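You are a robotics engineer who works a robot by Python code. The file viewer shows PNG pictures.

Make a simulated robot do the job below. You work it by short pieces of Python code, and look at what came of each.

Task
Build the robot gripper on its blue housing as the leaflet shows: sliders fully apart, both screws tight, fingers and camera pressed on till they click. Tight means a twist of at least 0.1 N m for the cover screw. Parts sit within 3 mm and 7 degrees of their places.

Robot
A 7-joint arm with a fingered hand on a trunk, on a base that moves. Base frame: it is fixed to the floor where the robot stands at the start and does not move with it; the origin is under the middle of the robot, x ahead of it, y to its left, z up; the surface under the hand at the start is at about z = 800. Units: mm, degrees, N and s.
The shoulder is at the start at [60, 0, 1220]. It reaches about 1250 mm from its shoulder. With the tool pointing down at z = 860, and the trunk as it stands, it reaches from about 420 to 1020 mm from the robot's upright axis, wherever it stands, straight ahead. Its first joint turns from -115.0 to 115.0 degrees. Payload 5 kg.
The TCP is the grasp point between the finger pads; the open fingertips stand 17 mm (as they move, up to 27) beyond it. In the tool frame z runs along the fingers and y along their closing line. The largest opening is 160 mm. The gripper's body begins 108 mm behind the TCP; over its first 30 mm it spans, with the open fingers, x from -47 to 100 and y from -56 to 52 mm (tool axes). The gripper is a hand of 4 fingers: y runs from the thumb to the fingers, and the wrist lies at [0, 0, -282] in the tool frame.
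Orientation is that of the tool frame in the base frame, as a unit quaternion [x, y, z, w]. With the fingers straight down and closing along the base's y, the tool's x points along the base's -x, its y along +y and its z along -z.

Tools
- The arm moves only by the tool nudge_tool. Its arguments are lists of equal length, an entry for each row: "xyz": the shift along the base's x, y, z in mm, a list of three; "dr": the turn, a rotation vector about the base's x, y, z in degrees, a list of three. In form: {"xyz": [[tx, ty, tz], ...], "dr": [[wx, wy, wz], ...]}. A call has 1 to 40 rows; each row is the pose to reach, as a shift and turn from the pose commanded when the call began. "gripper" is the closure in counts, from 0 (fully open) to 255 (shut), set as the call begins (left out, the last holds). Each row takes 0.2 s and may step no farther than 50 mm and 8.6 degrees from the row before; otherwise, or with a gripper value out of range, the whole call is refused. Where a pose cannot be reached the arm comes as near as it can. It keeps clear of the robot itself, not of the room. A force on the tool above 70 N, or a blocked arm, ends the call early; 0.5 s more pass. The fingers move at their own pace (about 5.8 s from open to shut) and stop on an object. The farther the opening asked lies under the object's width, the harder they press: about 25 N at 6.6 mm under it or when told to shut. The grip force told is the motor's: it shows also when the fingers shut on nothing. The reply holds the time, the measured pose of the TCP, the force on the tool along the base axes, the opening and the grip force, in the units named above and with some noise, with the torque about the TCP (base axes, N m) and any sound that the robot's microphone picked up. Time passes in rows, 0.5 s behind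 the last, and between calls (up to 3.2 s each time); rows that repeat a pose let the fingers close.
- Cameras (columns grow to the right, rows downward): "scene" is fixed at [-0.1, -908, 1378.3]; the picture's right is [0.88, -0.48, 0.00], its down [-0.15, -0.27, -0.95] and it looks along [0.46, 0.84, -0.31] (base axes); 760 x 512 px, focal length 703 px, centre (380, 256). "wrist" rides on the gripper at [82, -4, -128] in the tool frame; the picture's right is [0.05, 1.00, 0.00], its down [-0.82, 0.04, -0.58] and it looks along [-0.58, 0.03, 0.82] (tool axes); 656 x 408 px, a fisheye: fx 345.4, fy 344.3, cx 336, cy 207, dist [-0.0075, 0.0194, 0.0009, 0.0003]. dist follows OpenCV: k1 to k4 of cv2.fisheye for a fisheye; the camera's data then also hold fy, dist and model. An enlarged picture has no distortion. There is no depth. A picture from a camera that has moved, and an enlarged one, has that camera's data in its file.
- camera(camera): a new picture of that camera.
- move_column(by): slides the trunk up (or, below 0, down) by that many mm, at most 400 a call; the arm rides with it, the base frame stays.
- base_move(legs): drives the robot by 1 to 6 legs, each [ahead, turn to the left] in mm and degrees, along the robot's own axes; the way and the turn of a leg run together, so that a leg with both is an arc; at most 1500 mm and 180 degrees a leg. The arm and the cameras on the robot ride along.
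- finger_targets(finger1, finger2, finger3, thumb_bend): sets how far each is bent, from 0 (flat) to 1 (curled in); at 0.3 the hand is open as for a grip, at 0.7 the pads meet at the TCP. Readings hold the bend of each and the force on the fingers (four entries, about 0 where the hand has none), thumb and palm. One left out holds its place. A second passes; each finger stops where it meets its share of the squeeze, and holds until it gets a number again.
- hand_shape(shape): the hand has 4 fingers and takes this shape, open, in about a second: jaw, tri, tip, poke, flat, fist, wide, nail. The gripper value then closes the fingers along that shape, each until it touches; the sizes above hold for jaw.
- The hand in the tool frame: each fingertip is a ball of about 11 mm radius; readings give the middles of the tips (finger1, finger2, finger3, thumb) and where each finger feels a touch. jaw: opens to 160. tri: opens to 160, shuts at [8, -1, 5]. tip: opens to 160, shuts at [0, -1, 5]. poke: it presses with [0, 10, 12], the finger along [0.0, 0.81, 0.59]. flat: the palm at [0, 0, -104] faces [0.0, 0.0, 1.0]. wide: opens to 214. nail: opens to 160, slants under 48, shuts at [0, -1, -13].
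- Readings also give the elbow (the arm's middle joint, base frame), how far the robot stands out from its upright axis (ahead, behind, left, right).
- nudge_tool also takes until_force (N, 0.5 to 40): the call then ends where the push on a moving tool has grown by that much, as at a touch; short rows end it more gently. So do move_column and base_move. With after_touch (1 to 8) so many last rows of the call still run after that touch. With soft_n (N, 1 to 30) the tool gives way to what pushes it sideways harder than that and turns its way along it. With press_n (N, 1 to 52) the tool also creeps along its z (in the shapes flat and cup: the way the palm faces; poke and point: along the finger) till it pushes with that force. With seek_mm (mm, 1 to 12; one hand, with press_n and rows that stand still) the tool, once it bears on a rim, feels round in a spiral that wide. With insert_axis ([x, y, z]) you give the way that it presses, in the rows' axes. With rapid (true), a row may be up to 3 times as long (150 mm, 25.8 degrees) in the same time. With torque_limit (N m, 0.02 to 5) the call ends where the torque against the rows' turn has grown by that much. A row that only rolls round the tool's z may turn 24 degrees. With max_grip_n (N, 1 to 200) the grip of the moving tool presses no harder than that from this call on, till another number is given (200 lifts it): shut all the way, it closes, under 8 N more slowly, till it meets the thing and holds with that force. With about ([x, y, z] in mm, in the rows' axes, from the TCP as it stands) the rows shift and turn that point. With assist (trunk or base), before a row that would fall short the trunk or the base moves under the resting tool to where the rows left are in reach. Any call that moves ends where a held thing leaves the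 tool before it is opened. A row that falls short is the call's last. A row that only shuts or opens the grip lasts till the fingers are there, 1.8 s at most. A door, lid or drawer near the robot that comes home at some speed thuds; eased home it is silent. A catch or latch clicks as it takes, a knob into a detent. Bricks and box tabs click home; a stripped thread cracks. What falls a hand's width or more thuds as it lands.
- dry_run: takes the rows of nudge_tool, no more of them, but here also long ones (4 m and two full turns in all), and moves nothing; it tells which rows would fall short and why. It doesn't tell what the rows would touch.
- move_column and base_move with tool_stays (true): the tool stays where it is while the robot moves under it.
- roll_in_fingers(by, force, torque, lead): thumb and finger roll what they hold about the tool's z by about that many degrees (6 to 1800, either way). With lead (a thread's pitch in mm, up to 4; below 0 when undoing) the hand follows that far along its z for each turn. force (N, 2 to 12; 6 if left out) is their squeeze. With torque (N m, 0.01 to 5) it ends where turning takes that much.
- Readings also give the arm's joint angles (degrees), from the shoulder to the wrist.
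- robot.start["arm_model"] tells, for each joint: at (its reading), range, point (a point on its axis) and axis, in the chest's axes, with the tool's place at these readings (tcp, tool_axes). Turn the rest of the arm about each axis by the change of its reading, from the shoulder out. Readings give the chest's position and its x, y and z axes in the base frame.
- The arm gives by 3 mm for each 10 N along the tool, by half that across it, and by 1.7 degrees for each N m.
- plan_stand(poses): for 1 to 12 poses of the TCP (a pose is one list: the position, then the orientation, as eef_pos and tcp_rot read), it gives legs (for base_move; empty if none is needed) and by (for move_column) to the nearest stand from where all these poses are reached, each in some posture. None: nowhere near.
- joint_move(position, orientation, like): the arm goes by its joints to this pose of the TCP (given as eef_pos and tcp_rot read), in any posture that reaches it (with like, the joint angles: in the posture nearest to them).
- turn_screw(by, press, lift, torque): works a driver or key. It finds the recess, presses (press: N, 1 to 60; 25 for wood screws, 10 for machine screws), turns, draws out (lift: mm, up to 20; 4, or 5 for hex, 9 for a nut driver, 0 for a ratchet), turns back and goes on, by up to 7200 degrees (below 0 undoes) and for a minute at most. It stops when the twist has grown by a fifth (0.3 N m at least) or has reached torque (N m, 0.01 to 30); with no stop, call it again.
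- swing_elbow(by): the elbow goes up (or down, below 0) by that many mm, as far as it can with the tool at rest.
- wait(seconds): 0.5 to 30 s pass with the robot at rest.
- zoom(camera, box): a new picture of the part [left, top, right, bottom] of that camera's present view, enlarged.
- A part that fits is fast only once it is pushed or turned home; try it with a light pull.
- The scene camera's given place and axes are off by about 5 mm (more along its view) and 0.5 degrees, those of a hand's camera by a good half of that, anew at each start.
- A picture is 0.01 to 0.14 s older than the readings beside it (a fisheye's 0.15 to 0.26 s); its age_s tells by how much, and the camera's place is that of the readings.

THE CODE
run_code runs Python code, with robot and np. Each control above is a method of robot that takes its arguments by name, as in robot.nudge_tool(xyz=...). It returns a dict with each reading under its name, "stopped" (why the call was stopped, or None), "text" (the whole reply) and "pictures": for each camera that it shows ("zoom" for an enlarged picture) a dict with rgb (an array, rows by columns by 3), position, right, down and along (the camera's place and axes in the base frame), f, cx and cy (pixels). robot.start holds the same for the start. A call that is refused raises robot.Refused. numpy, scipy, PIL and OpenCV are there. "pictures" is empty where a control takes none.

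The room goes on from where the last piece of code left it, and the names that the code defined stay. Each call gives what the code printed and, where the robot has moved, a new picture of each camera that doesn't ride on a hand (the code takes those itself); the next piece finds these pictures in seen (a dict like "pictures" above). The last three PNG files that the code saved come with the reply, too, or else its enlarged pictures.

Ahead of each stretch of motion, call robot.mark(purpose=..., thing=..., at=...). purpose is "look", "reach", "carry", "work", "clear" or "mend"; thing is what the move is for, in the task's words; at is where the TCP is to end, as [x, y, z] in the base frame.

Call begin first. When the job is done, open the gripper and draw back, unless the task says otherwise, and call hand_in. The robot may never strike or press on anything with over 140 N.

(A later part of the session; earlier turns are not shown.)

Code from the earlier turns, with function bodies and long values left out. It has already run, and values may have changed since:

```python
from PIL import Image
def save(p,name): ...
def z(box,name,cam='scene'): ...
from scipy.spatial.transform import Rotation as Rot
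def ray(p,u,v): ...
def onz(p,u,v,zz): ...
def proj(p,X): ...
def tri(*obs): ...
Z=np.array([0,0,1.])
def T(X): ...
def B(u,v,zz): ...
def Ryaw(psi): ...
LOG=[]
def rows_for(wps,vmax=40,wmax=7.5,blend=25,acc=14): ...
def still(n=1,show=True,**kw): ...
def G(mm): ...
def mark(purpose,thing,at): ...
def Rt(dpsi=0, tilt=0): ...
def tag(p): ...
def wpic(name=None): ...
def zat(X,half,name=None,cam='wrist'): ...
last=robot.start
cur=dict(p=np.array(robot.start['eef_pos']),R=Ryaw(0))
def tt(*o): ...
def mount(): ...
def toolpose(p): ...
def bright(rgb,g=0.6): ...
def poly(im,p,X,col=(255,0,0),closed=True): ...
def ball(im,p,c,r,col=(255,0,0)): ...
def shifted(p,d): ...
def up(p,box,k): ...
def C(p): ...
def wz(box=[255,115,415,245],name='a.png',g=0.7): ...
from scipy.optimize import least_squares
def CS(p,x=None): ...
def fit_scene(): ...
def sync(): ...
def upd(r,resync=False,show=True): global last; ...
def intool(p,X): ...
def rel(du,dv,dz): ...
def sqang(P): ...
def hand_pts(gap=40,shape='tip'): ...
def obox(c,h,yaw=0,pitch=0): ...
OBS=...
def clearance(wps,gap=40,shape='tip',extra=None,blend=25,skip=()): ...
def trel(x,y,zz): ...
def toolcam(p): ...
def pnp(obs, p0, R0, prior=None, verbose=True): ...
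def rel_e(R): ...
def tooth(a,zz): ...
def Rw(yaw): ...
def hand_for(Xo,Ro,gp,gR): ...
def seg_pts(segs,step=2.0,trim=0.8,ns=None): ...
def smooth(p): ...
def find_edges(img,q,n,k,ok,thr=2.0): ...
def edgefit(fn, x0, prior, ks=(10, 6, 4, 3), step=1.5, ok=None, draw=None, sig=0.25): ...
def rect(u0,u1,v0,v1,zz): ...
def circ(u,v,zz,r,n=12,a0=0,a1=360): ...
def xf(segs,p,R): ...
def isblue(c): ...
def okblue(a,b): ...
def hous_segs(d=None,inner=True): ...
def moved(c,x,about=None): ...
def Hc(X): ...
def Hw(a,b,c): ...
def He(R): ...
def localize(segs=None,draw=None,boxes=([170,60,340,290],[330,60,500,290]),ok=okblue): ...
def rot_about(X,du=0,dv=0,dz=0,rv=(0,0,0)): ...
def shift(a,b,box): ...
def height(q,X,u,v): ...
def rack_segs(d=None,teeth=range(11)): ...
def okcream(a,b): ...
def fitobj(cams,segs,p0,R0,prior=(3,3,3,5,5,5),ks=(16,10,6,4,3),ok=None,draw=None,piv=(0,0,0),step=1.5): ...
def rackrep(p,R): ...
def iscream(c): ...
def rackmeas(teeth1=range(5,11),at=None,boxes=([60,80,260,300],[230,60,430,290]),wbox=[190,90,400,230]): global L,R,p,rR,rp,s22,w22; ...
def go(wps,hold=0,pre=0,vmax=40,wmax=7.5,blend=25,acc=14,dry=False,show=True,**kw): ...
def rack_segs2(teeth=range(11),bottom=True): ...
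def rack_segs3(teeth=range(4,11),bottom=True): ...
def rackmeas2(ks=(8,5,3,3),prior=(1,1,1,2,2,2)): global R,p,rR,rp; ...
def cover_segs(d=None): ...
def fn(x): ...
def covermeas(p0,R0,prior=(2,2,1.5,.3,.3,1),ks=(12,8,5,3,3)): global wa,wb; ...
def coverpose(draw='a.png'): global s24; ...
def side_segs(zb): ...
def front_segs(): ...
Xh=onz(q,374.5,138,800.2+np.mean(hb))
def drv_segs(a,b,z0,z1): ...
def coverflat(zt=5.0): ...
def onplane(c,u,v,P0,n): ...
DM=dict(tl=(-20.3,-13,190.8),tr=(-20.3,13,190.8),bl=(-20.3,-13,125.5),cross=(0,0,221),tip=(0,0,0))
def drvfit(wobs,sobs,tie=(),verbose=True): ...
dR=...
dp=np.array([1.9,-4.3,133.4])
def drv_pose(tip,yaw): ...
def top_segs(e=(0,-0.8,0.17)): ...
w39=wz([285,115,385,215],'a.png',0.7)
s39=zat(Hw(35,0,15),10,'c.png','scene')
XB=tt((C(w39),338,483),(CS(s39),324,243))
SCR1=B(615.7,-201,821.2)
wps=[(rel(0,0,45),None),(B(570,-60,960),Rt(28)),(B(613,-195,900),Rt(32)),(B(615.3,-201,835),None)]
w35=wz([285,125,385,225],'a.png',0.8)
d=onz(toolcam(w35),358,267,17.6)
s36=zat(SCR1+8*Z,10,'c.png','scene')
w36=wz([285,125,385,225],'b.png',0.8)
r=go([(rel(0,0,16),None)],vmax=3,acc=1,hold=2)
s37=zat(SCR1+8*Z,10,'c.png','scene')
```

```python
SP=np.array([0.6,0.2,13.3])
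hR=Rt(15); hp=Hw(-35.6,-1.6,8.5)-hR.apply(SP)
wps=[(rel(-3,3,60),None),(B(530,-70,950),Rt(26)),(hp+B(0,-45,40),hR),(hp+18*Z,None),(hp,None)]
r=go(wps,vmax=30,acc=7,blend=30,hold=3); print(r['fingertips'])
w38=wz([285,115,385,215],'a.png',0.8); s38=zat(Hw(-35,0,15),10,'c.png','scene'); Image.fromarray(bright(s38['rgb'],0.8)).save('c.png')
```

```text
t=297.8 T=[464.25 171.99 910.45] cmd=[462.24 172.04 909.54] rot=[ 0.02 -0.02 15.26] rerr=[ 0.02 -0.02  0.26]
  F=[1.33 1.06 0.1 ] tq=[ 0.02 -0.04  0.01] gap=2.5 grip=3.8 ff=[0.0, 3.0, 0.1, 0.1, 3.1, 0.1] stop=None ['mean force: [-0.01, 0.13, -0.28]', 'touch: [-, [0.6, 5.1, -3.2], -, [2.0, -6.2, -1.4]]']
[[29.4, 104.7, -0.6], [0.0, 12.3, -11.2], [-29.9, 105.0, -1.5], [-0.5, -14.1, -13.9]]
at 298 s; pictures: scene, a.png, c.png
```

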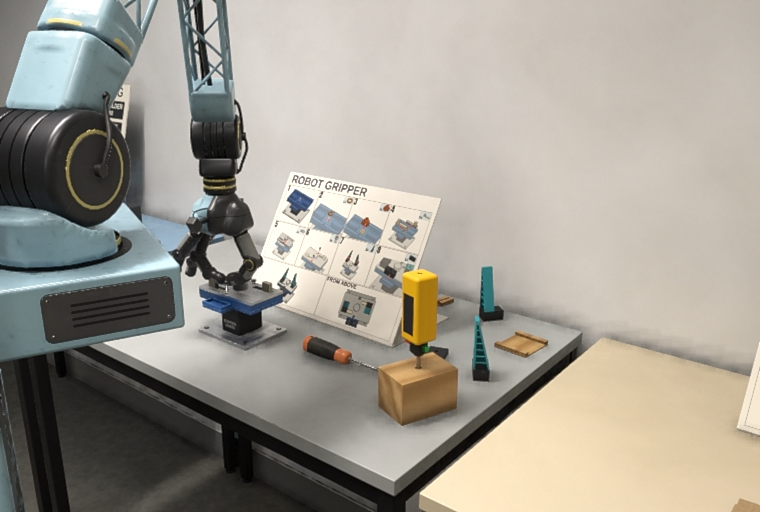

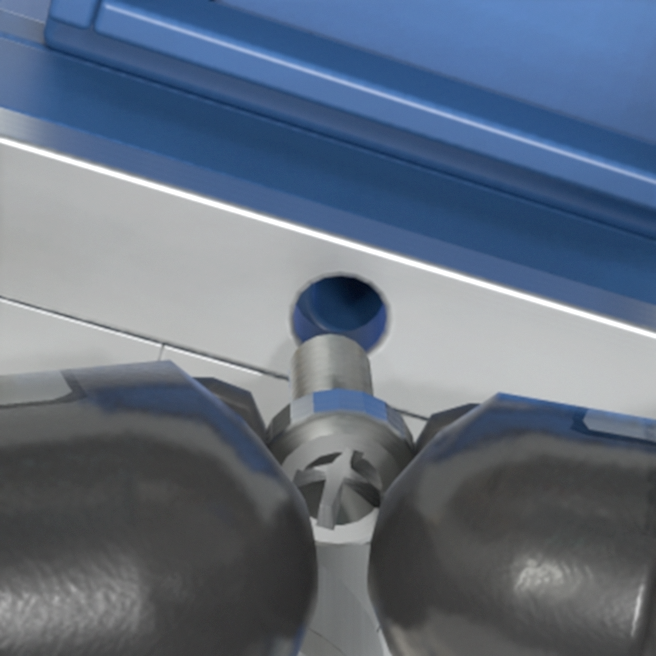

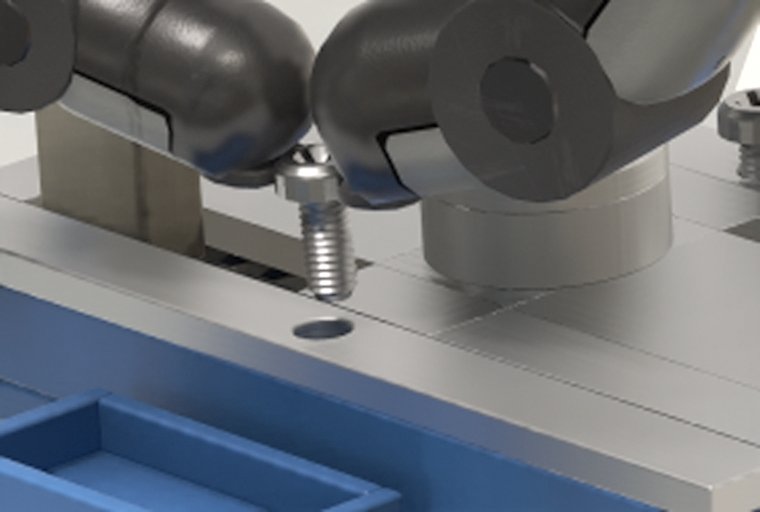

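```python
a=tt((C(w38),341,314),(CS(s38),324,328)); b=tt((C(w38),330,370),(CS(s38),330,286)); c=tt((C(w38),342,488),(CS(s38),318,158)); d=T(a-b); d2=T(a-c); print(d,d2,Hc(a))
r=go([(rel(d[0],d[1]+0.1,-1.2),None),(rel(d[0],d[1]+0.1,d[2]-1.5),None)],vmax=1.8,acc=1.3,blend=0,hold=2); print(r['fingertips'])
w39=wz([285,115,385,215],'a.png',0.8); s39=zat(Hw(-35,0,15),10,'c.png','scene'); Image.fromarray(bright(s39['rgb'],0.8)).save('c.png')
```

```text
[461.48 171.95 893.01] [0.23, 0.23]
[463.26 171.95 898.05] [0.6, 0.6]
[463.22 172.72 914.19] [0.48, 0.48]
[-1.77  0.   -5.04] [ -1.73  -0.76 -21.18] [-35.72  -1.73   5.27]
t=299.3 T=[461.94 172.63 904.41] cmd=[460.47 172.15 903.01] rot=[ 0.06  0.02 15.22] rerr=[0.05 0.02 0.22]
  F=[-0.24 -0.55  0.4 ] tq=[ 0.03 -0.   -0.02] gap=2.5 grip=3.8 ff=[0.0, 3.0, 0.0, 0.1, 3.1, 0.1] stop=None ['mean force: [0.16, -0.15, 0.09]', 'touch: [-, [1.1, 5.5, -2.6], -, [2.0, -5.8, -1.8]]']
[[29.4, 104.7, -0.6], [0.0, 12.3, -11.2], [-29.9, 105.0, -1.5], [-0.5, -14.1, -13.9]]
at 299 s; pictures: scene, a.png, c.png
```

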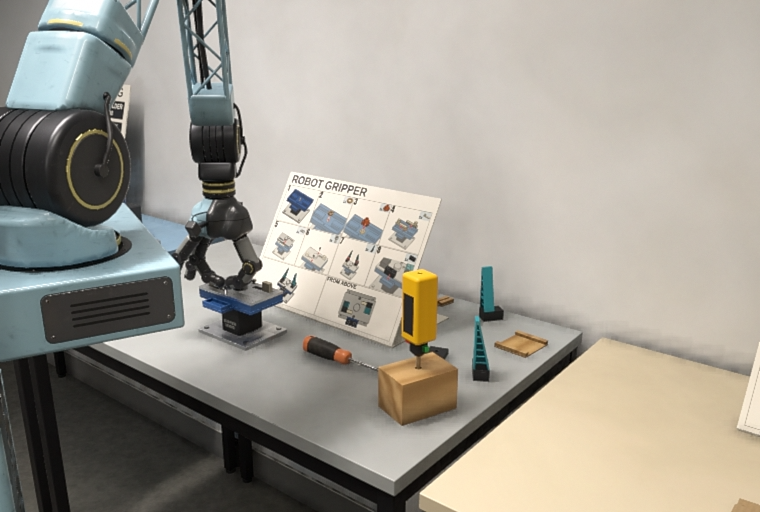

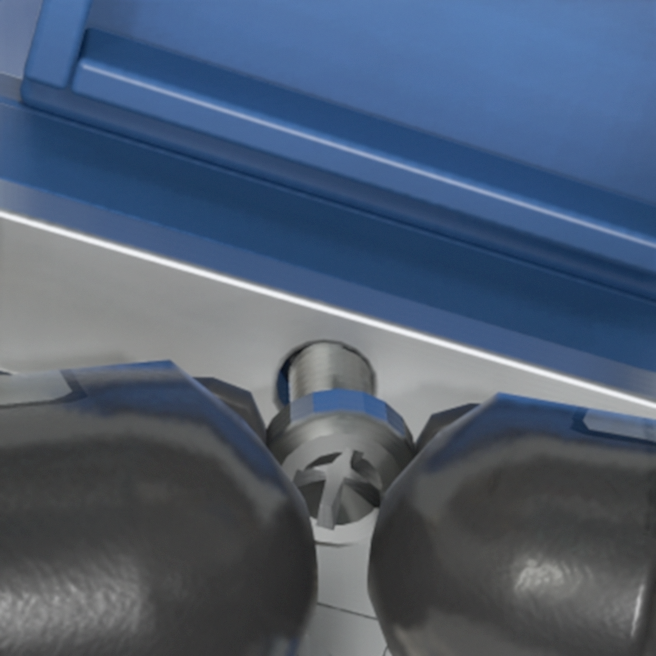

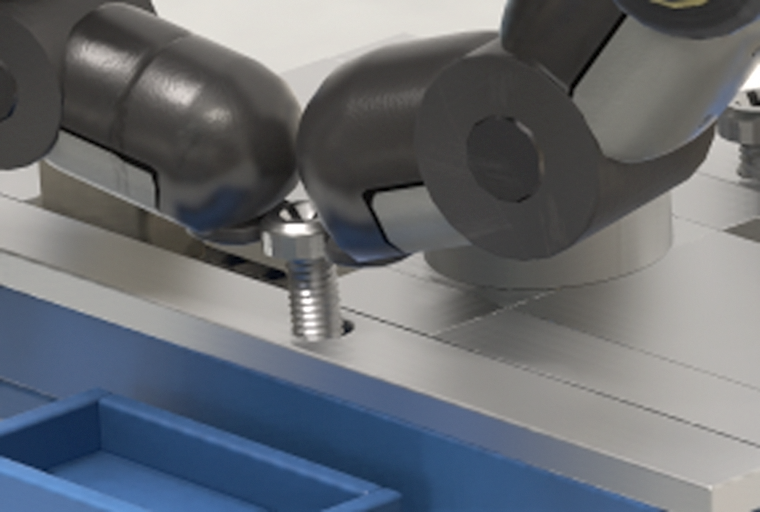

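```python
import inspect
print(T(cur['p']), dp, dR)
w=wpic('a.png')
s=zat(Hw(-35.4,0,10),40,'b.png','scene')
```

```text
[460.47 172.15 903.01] [  1.9  -4.3 133.4] Rotation.from_matrix(array([[-1.  , -0.01, -0.02],
                            [-0.01,  1.  ,  0.08],
                            [ 0.02,  0.08, -1.  ]]))
at 299 s; pictures: a.png, b.png
```

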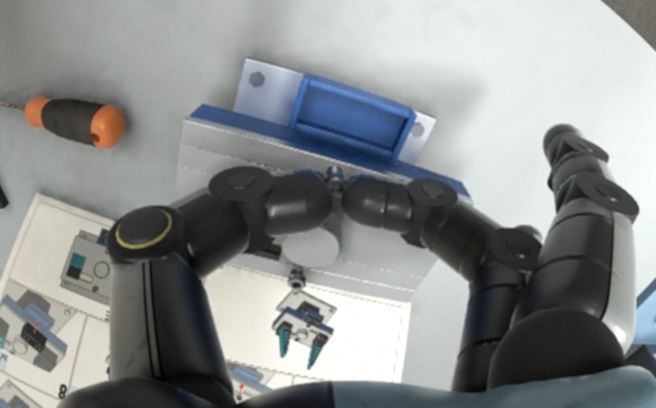

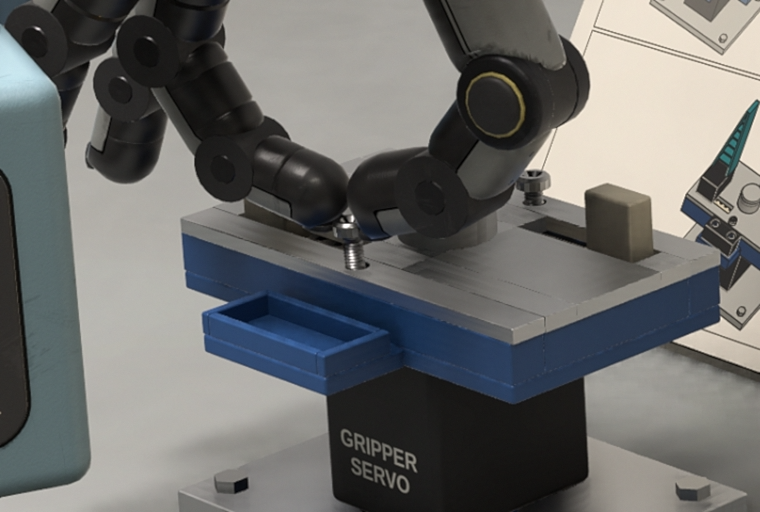

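```python
mark('carry','front screw',rel(0.3,-0.5,-3.8))
r=go([(rel(0.3,-0.5,-3.8),None)],hold=3,vmax=2,acc=2,until_force=4)
w=wz()
s=zat(Hw(-35.4,0,10),22,'b.png','scene')
```

```text
t=300.6 T=[461.31 173.11 901.49] cmd=[461.31 173.11 901.49] rot=[ 0.15 -0.09 15.3 ] rerr=[0. 0. 0.]
  F=[-0.29 -0.42  1.7 ] tq=[-0.01  0.04 -0.05] gap=3.2 grip=4.0 ff=[0.0, 3.9, 0.1, 0.1, 3.8, 0.1] stop=stopped in row 4: the force on the tool changed by as much as was asked; the commanded pose now lies on the row's line, as far along as the tool got ['mean force: [-0.15, 0.16, 5.07]', 'touch: [-, [0.8, 5.9, -3.0], -, [1.8, -5.0, -3.1]]']
at 301 s; pictures: scene, a.png, b.png
```

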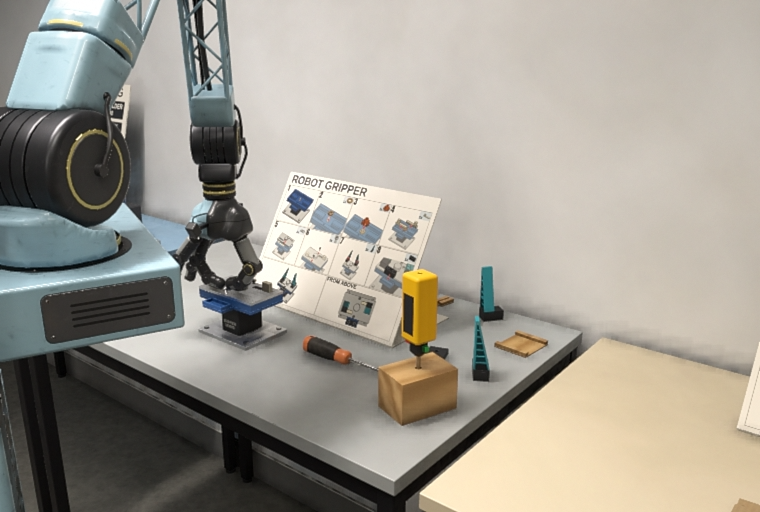

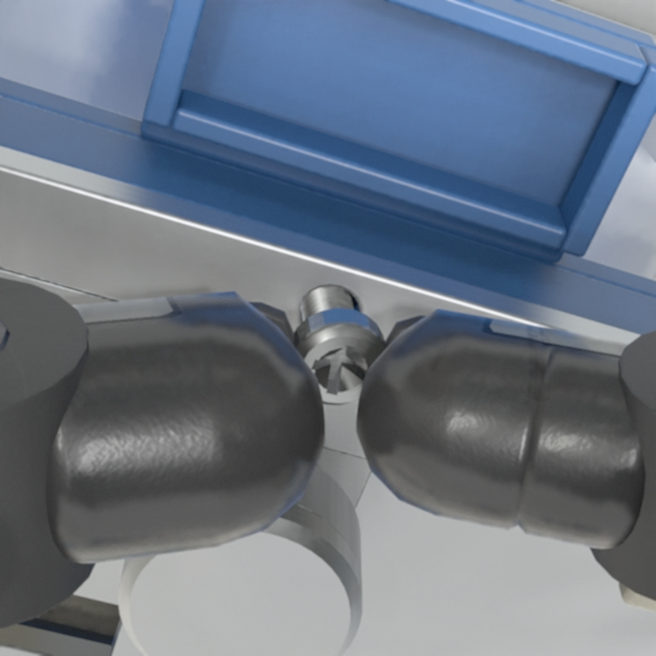

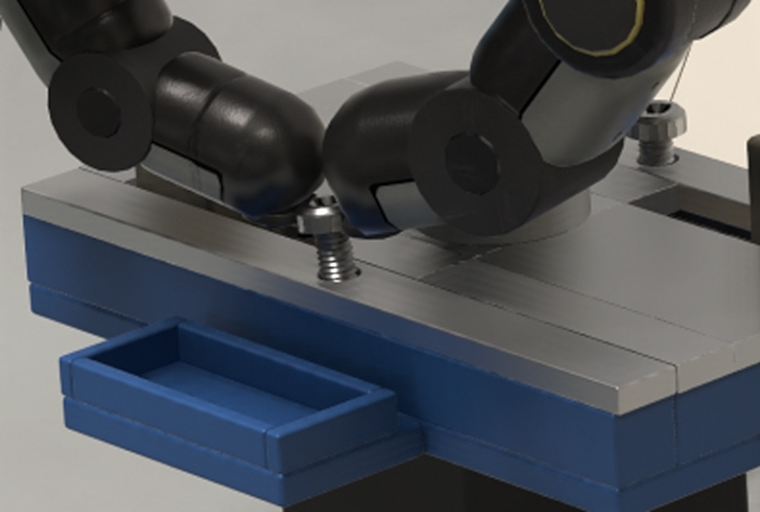

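```python
w=wz([305,150,365,210],'a.png')
s=zat(Hw(-35.4,0,12),9,'b.png','scene')
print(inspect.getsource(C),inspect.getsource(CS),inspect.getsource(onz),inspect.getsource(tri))
for X in [Hw(-35.4,-0.4,5),Hw(-35.4,-0.4,13.9),Hw(-35.4,-0.4,19)]:
    print(proj(C(w),X),proj(CS(s),X))
print(last['text'])
```

```text
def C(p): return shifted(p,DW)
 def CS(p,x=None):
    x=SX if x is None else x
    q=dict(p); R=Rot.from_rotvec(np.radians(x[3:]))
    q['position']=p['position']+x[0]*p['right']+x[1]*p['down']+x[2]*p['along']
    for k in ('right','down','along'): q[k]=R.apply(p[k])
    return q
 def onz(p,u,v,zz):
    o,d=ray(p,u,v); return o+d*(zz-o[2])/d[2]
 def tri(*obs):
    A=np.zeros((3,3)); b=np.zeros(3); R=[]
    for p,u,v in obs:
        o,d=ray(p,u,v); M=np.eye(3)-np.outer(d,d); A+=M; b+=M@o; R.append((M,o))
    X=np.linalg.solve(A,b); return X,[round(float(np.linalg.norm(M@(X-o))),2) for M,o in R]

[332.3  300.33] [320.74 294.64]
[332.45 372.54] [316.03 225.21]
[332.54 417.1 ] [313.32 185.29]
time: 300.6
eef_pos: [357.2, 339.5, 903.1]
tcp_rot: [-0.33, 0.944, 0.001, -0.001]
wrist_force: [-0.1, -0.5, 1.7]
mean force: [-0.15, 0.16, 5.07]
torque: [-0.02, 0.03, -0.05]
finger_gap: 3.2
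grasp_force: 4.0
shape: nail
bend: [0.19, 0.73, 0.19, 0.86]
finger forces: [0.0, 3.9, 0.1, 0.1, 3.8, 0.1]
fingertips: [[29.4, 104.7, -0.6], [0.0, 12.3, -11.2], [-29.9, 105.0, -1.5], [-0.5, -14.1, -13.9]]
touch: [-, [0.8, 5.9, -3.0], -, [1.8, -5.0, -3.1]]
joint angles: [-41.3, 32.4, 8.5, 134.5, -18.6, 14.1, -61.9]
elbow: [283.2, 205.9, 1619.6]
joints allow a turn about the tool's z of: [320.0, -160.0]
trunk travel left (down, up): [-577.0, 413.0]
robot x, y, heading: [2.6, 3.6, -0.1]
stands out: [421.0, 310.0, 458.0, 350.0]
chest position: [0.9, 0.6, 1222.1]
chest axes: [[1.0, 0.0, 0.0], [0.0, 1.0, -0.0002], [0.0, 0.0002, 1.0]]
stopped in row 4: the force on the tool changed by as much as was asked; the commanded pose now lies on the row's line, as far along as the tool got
at 301 s; pictures: a.png, b.png
```

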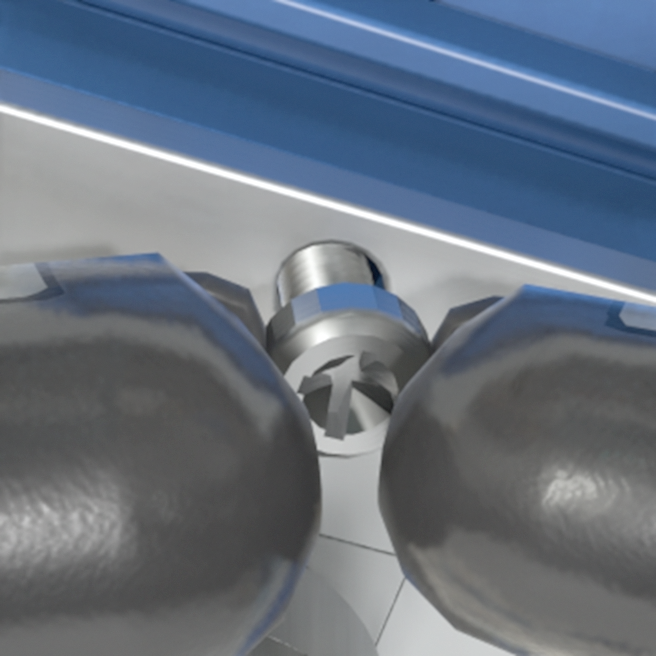

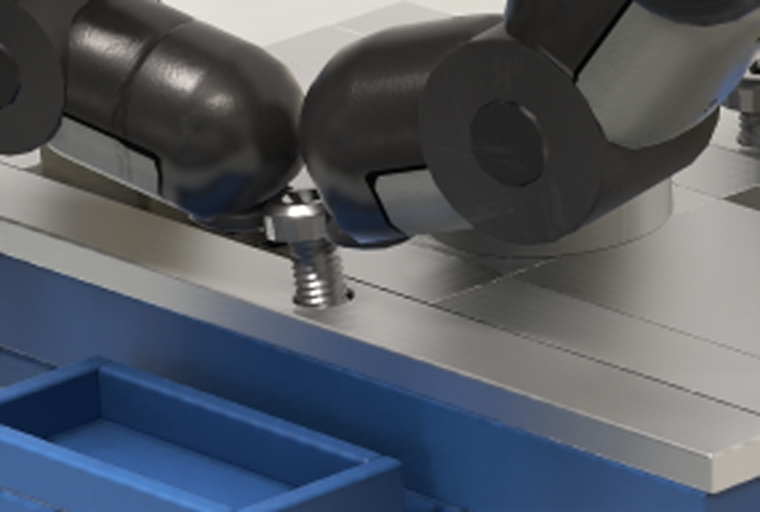

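```python
Xhd=tt((C(w),347,395),(CS(s),296,194)); Xho=tt((C(w),333,293),(CS(s),323,295))
print(Hc(Xhd),Hc(Xho),T(Xhd-Xho))
```

```text
[460.03 173.87 906.13] [0.36, 0.36]
[461.63 173.06 892.6 ] [0.28, 0.28]
[-37.19   0.19  18.39] [-35.58  -0.62   4.86] [-1.6   0.82 13.53]
at 301 s; pictures: none, as the robot has not moved
```

```python
print(T(cur['p']))
mark('carry','front screw',rel(1.5,-0.9,0))
r=go([(rel(1.5,-0.9,0),None)],hold=3,vmax=2,acc=2)
w=wz([305,150,365,210],'a.png')
s=zat(Hw(-35.4,0,12),9,'b.png','scene')
```

```text
[460.58 171.96 901.59]
t=301.5 T=[462.56 170.85 901.29] cmd=[462.08 171.06 901.59] rot=[ 0.12  0.04 15.23] rerr=[0.11 0.06 0.23]
  F=[-0.6   0.37  0.2 ] tq=[-0.03  0.02  0.01] gap=3.7 grip=4.1 ff=[0.0, 4.3, 0.0, 0.1, 4.7, 0.0] stop=None ['mean force: [-0.52, 0.45, 0.96]', 'touch: [-, [1.2, 3.6, -3.6], -, [1.7, -5.7, -2.0]]']
at 302 s; pictures: scene, a.png, b.png
```

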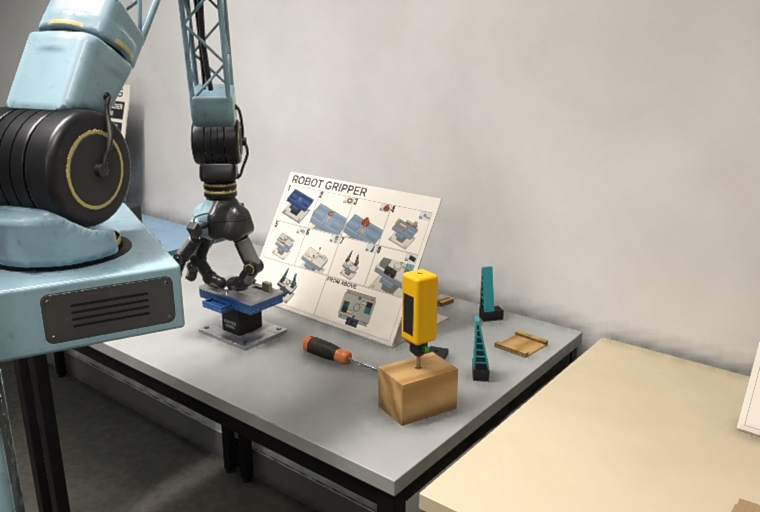

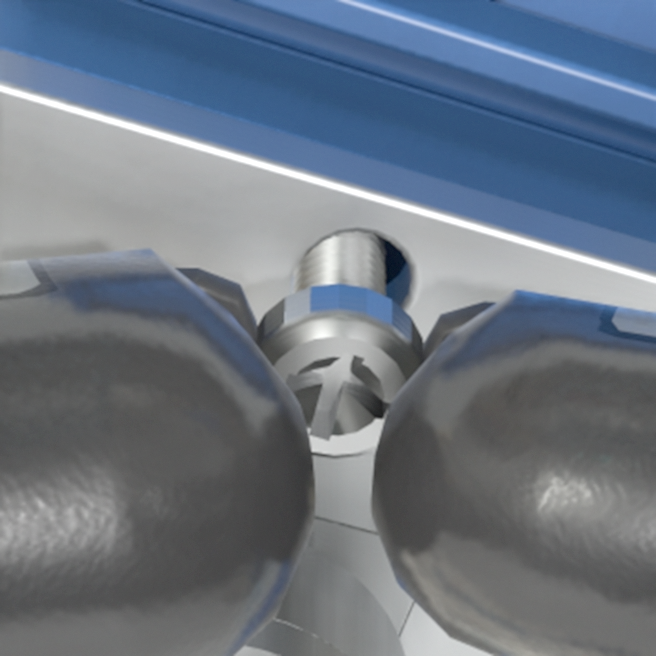

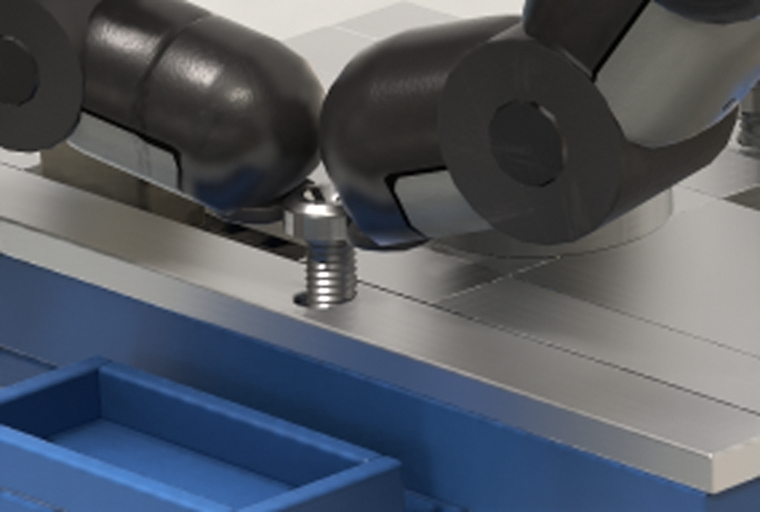

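```python
mark('carry','front screw',rel(0,1.0,-3.8))
r=go([(rel(-0.1,1.0,0),None),(rel(-0.1,1.0,-3.8),None)],hold=3,vmax=1.2,acc=2,blend=0.1,until_force=3)
w=wz([305,150,365,210],'a.png')
s=zat(Hw(-35.4,0,12),9,'b.png','scene')
```

```text
t=303.3 T=[464.22 173.24 898.21] cmd=[464.22 173.24 898.21] rot=[ 0.01 -0.06 15.27] rerr=[0. 0. 0.]
  F=[-0.59  0.14  0.2 ] tq=[-0.01 -0.01  0.  ] gap=3.5 grip=4.0 ff=[0.0, 3.7, 0.0, 0.0, 3.6, 0.0] stop=stopped in row 6: the force on the tool changed by as much as was asked; the commanded pose now lies on the row's line, as far along as the tool got ['touch: [-, [2.0, 5.7, -2.4], -, [1.3, -5.9, -2.1]]']
at 303 s; pictures: scene, a.png, b.png
```

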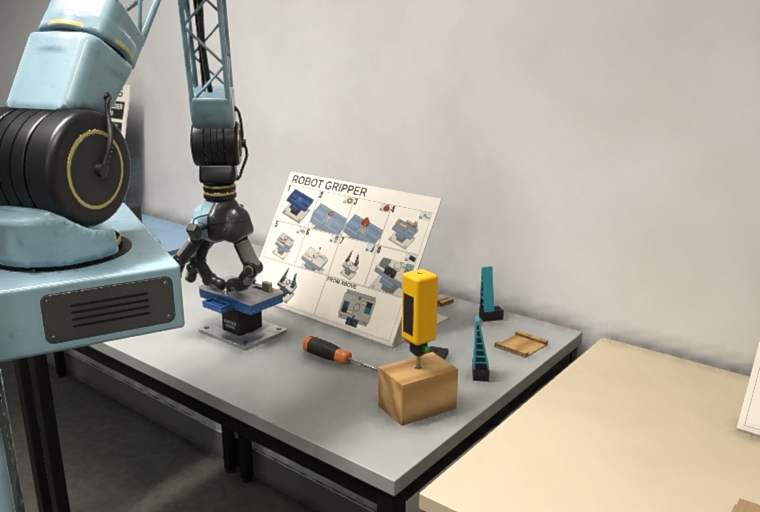

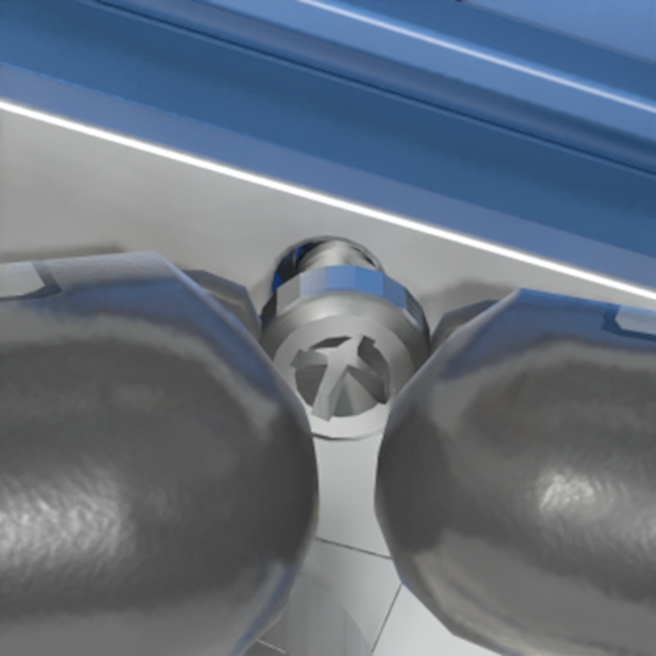

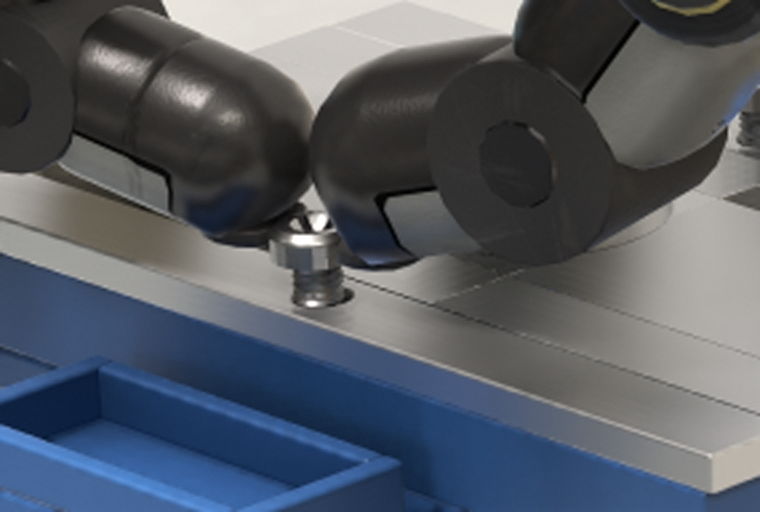

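```python
mark('clear','front screw',rel(0,0,50))
r=still(1,gripper=G(14),max_grip_n=200)
w=wz([305,150,365,210],'a.png')
s=zat(Hw(-35.4,0,12),9,'b.png','scene')
```

```text
t=304.5 T=[464.45 173.28 898.12] cmd=[461.98 172.06 898.21] rot=[ 0.03 -0.07 15.26] rerr=[ 0.03 -0.06  0.26]
  F=[ 1.3  -0.77  0.1 ] tq=[ 0.01 -0.01  0.  ] gap=13.5 grip=0.1 ff=[0.0, 0.0, 0.0, 0.0, 0.0, 0.0] stop=None ['mean force: [-0.16, -0.47, 0.3]']
at 305 s; pictures: scene, a.png, b.png
```

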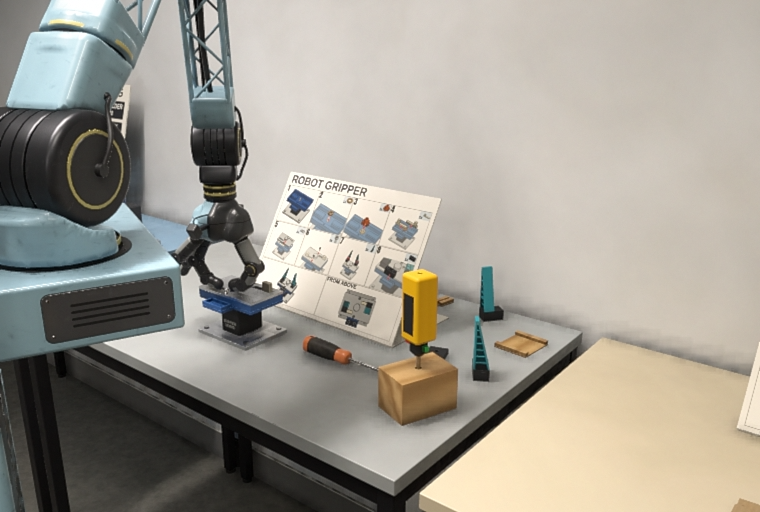

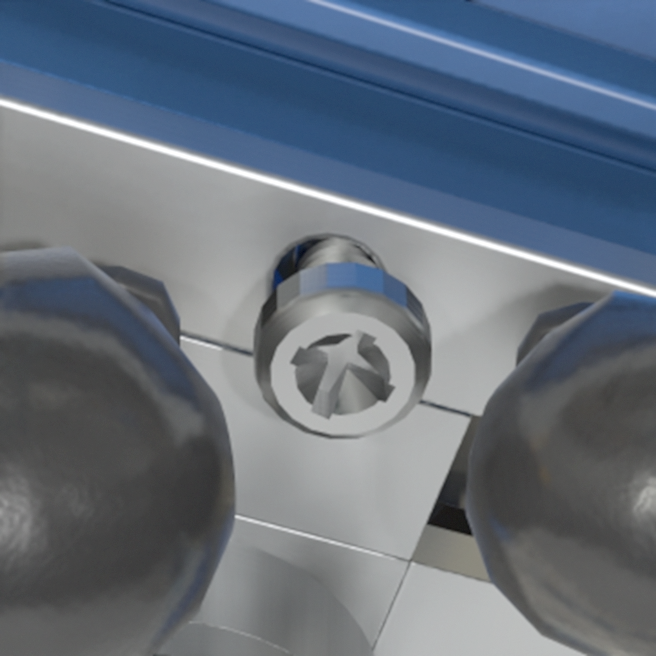

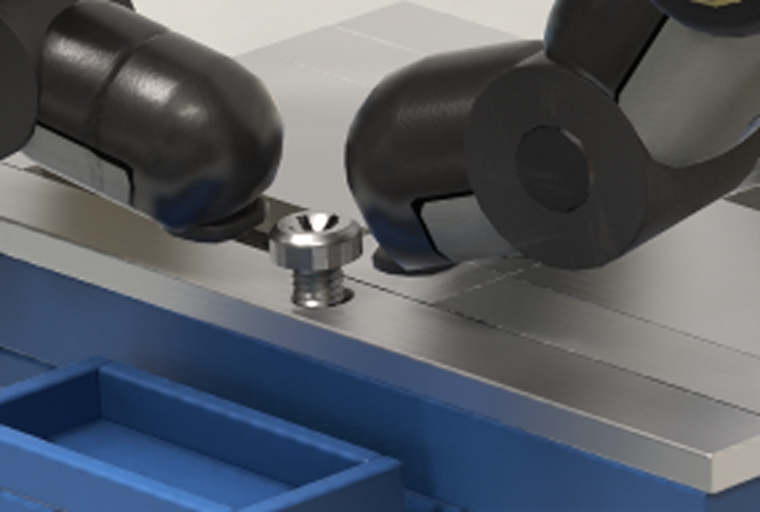

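```python
Xf=tt((C(w),343,373),(CS(s),316,223)); print(Hc(Xf)); s_front=s
s1=zat(B(471.8,-269.6,930),75,'a.png','scene')
s2=z([296,236,340,280],'b.png','scene')
print(DM)
print(T(Xh))
```

```text
[462.38 173.5  901.8 ] [0.32, 0.32]
[-34.84  -0.17  14.05]
{'tl': (-20.3, -13, 190.8), 'tr': (-20.3, 13, 190.8), 'bl': (-20.3, -13, 126.9), 'cross': (0, 0, 221), 'tip': (0, 0, 0), 'btl': (20.3, -13, 190.8), 'btr': (20.3, 13, 190.8), 'bbl': (20.3, -13, 126.9), 'fl': (0, 0, np.float64(8.700000000000045)), 'st': (0, 0, np.float64(24.0))}
[ 471.83 -269.57  869.77]
at 305 s; pictures: a.png, b.png
```

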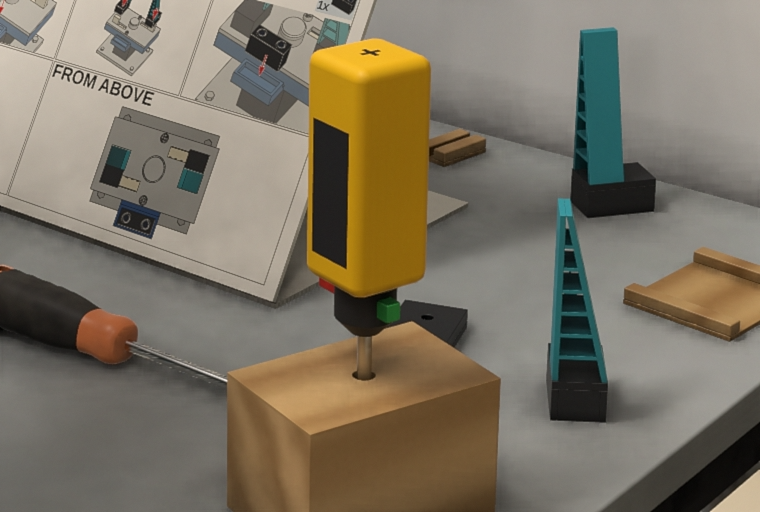

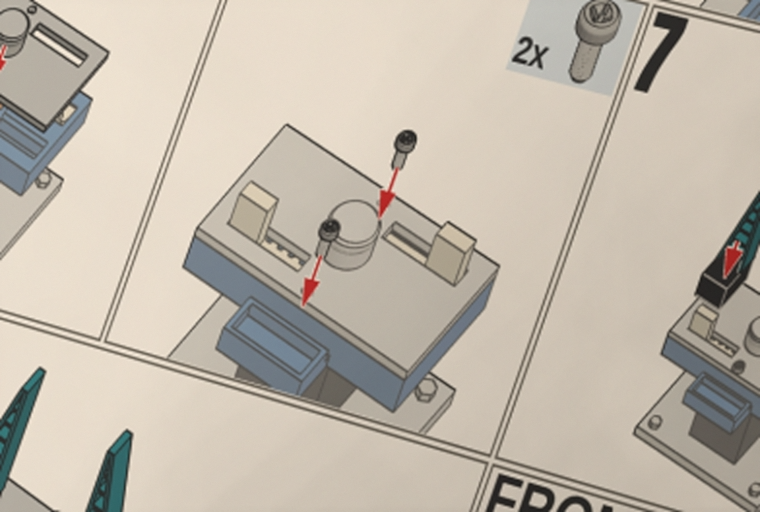

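```python
s1=zat(B(471.8,-269.6,950),64,'a.png','scene')
im=Image.fromarray(s1['rgb']).crop((280,0,480,480)).resize((600,1440),Image.BICUBIC); im.save('b.png')
print([ (l['time'],l.get('fingertips'),l.get('touch'),l.get('finger forces')) for l in LOG if l.get('shape')=='jaw' and l['grasp_force']>10][:6])
```

```text
[(134.9, [[30.3, 2.7, 4.0], [-0.1, 30.7, 7.1], [-30.4, 12.6, 4.0], [-0.4, -28.2, 3.2]], [[20.2, 21.6, -12.6], [0.3, 24.5, 6.2], [-21.2, 17.3, 0.9], [0.3, -17.4, 3.1]], [3.1, 13.2, 4.1, 0.0, 18.5, 0.0]), (137.4, [[30.3, 3.0, 4.7], [-0.6, 31.9, 7.2], [-30.1, 14.6, 3.6], [0.3, -26.9, 2.7]], [[21.5, 21.9, -10.8], [0.0, 24.3, 7.3], [-21.0, 16.6, 1.8], [0.0, -18.3, 3.5]], [3.0, 14.4, 4.2, 0.1, 18.1, 0.1]), (140.5, [[30.5, 4.1, 5.7], [-0.6, 31.9, 7.2], [-30.3, 14.6, 4.6], [0.3, -26.9, 2.7]], [[20.0, 21.6, -11.1], [0.4, 23.5, 5.8], [-20.8, 17.5, 1.9], [-0.7, -18.0, 2.3]], [2.6, 15.8, 4.1, 0.0, 18.3, 0.1]), (141.4, [[29.5, 3.6, 5.4], [-0.5, 31.4, 5.1], [-30.3, 14.6, 4.6], [0.3, -26.9, 2.7]], [[19.6, 22.0, -9.9], [-0.2, 24.3, 5.9], [-21.5, 18.0, 2.4], [-0.9, -18.9, 2.5]], [2.2, 15.7, 4.1, 0.0, 18.2, 0.0]), (143.1, [[29.5, 3.6, 5.4], [-0.5, 31.4, 5.1], [-30.3, 14.6, 4.6], [0.3, -26.9, 2.7]], [[19.5, 22.3, -10.7], [-0.8, 23.6, 6.1], [-22.2, 18.1, 2.0], [-0.3, -18.7, 2.7]], [2.2, 15.9, 4.2, 0.0, 18.2, 0.1]), (236.8, [[29.6, -1.3, 1.6], [-0.5, 33.4, 7.8], [-30.5, 12.3, 3.1], [-0.6, -26.8, 2.4]], [[19.5, 22.6, -14.0], [0.6, 25.1, 6.8], [-21.6, 17.9, -1.6], [-0.2, -16.5, 2.7]], [3.5, 12.8, 5.6, 0.0, 17.7, 0.0])]
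at 305 s; pictures: a.png, b.png
```

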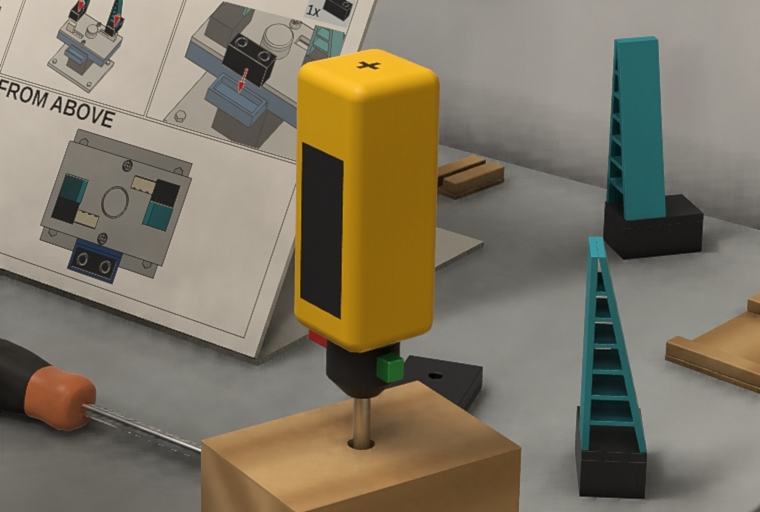

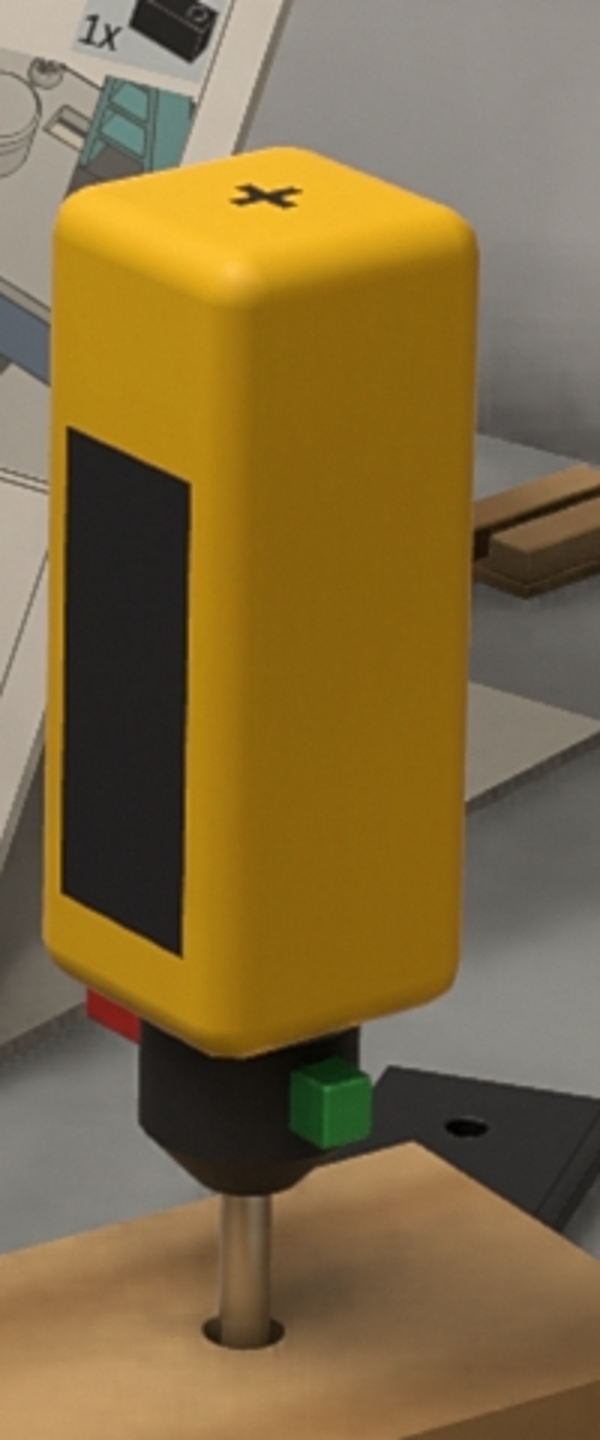

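```python
ob={'cross':(266/3+280,196/3),'tl':(68/3+280,427/3),'tr':(191/3+280,484/3),'bl':(61/3+280,892/3),'br':(182/3+280,958/3),'sh':(244/3+280,1333/3)}
M={'cross':(0,0,221),'tl':(-20.3,13,190.8),'tr':(-20.3,-13,190.8),'bl':(-20.3,13,126.9),'br':(-20.3,-13,126.9),'sh':(0,0,65)}
def res(x):
    R=Rot.from_rotvec(np.radians(B(x[3],x[4],0)))*Rw(x[5]); P=B(471.8+x[0],-269.6+x[1],804.6+x[2])
    o=[proj(CS(s1),P+R.apply(M[k]))-np.array(ob[k])+0.33 for k in ob]
    return np.r_[np.ravel(o),x[:2]/1.0,x[2]/1,x[3:5]/1.5]
r_=least_squares(res,[0,0,0,0,0,-20]); print(r_.x,r_.fun)
x=r_.x; Rd0=Rot.from_rotvec(np.radians(B(x[3],x[4],0)))*Rw(x[5]); Pd0=B(471.8+x[0],-269.6+x[1],804.6+x[2])
print(T(Pd0+Rd0.apply([0,0,130])),T(Pd0+Rd0.apply([0,0,221])))
wps=[(rel(0,0,70),None),(B(450,60,1040),Rt(5)),(B(460,-150,1062),Rt(-12)),(B(471.5,-269,1058),Rt(-20.5))]
clearance(wps,gap=160,shape='jaw',skip=('cover','g1','g2','screws'))
print(OBS.keys())
```

```text
[ -0.29  -0.37  -0.18  -1.05   1.24 -18.58] [-0.8   1.    0.62 -0.45 -0.16 -0.22  0.96  0.27  0.14  0.19 -0.8  -0.94 -0.29 -0.37 -0.18 -0.7   0.82]
[ 474.32 -267.59  934.36] [ 476.28 -265.93 1025.33]
  clr hous (np.float64(6.2), [462.0, 172.0, 904.0], [0.0, -93.0, 4.0])
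  clr drv (np.float64(16.2), [464.0, -192.0, 1061.0], [0.0, -93.0, 4.0])
  clr table (np.float64(86.1), [462.0, 172.0, 904.0], [-30.0, 91.0, 6.0])
  clr cam (np.float64(121.8), [462.0, 172.0, 904.0], [-30.0, 91.0, 6.0])
  clr leaf (np.float64(146.7), [462.0, 172.0, 904.0], [0.0, -93.0, 4.0])
dict_keys(['leaf', 'foot', 'wall', 'g1', 'g2', 'f2', 'f1', 'drv', 'blk', 'hous', 'cover', 'screws', 'table', 'cam'])
at 305 s; pictures: none, as the robot has not moved
```

```python
mark('clear','front screw',rel(0,0,55))
r=go([(rel(0,0,55),None)],vmax=25,acc=8,show=False)
hov=B(475,-267,1056)
mark('reach','electric screwdriver',B(474.5,-268,938.5))
r=upd(robot.hand_shape(shape='jaw'),show=False)
wps=[(B(455,90,1035),Rt(7)),(B(462,-130,1062),Rt(-9)),(hov,Rt(-18.6))]
clearance(wps,gap=120,shape='jaw',skip=('cover','g1','g2','screws'))
r=go(wps,hold=3,blend=50,gripper=G(62))
w=wpic('a.png')
s=zat(B(475,-267,1010),60,'b.png','scene')
s2=zat(Hw(0,0,10),22,'c.png','scene')
```

```text
clr drv (np.float64(13.4), [470.0, -214.0, 1058.0], [0.0, -73.0, 4.0])
  clr hous (np.float64(51.4), [462.0, 168.0, 957.0], [-30.0, 71.0, 6.0])
  clr table (np.float64(139.4), [462.0, 168.0, 957.0], [-30.0, 71.0, 6.0])
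  clr cam (np.float64(154.8), [462.0, 168.0, 957.0], [-30.0, 71.0, 6.0])
  clr f1 (np.float64(167.3), [475.0, -267.0, 1056.0], [-30.0, 71.0, 6.0])
t=310.3 T=[ 475.71 -266.16 1054.83] cmd=[ 475. -267. 1056.] rot=[ -0.07  -0.   -18.4 ] rerr=[-0.07  0.01  0.2 ]
  F=[ 0.07 -0.35 -0.1 ] tq=[ 0.   -0.02 -0.01] gap=61.6 grip=0.1 ff=[0.0, 0.1, 0.0, 0.0, 0.1, 0.1] stop=None ['mean force: [0.37, -0.39, 0.05]']
at 310 s; pictures: scene, a.png, b.png, c.png
```

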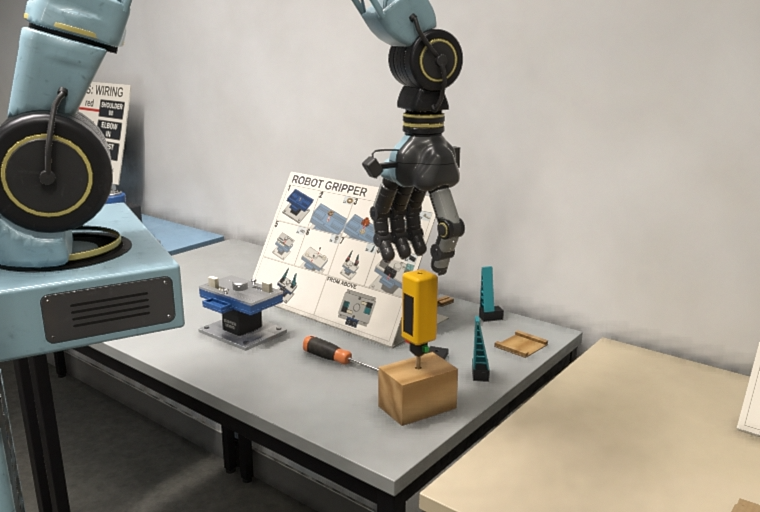

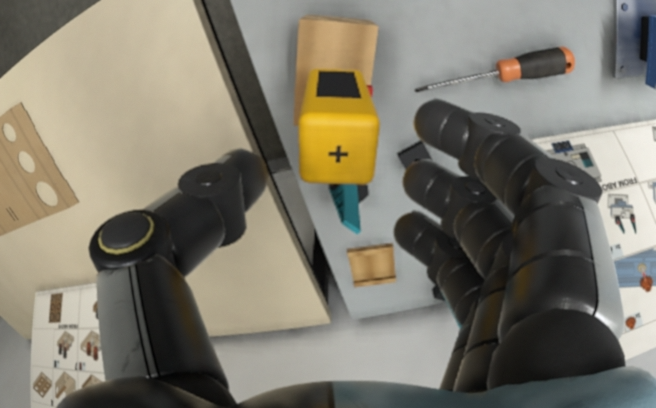

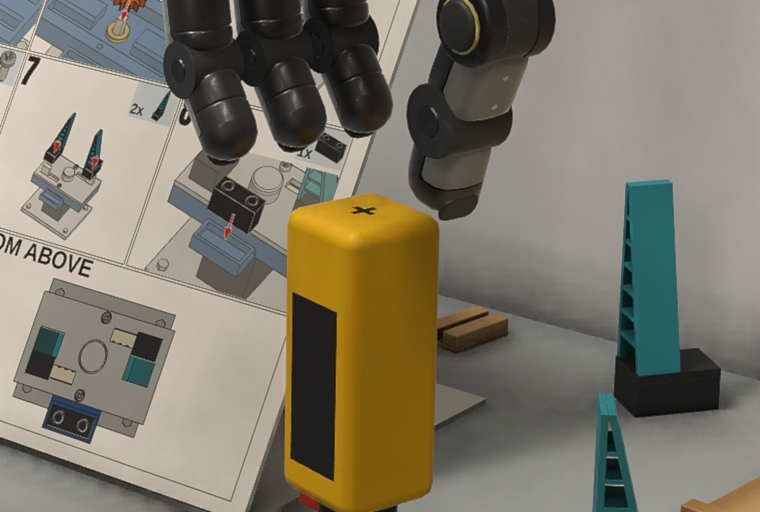

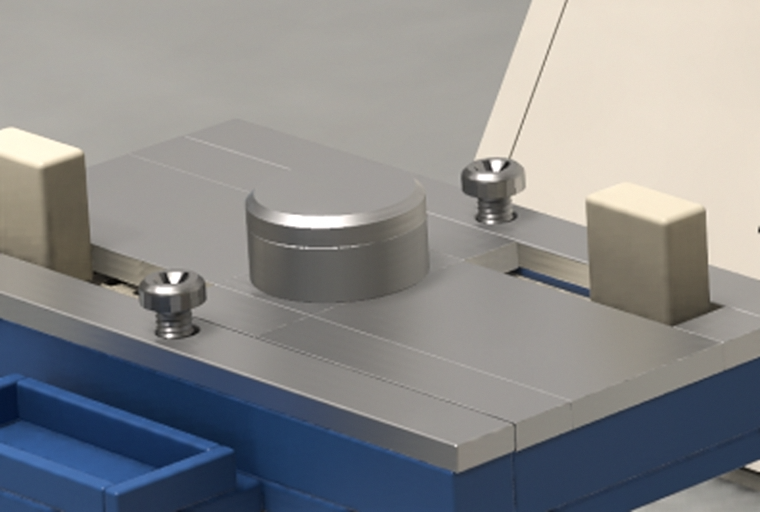

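```python
w=wz([275,60,405,190],'a.png',1.0)
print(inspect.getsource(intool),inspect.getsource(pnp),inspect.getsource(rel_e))
for k in M: print(k,proj(C(w),Pd0+Rd0.apply(M[k])))
```

```text
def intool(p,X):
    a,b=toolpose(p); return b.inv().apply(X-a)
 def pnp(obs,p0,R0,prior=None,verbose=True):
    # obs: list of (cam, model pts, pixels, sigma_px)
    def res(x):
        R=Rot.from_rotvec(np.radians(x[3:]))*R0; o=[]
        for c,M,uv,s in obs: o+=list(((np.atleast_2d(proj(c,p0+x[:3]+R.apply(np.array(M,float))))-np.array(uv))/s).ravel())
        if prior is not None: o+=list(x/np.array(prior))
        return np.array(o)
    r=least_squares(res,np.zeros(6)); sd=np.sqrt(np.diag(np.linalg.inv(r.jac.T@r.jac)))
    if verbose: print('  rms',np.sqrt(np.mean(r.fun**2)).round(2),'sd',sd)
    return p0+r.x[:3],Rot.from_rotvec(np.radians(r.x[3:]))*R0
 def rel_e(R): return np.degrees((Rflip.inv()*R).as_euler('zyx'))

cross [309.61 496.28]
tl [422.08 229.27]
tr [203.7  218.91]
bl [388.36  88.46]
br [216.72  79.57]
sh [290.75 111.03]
at 310 s; pictures: a.png
```

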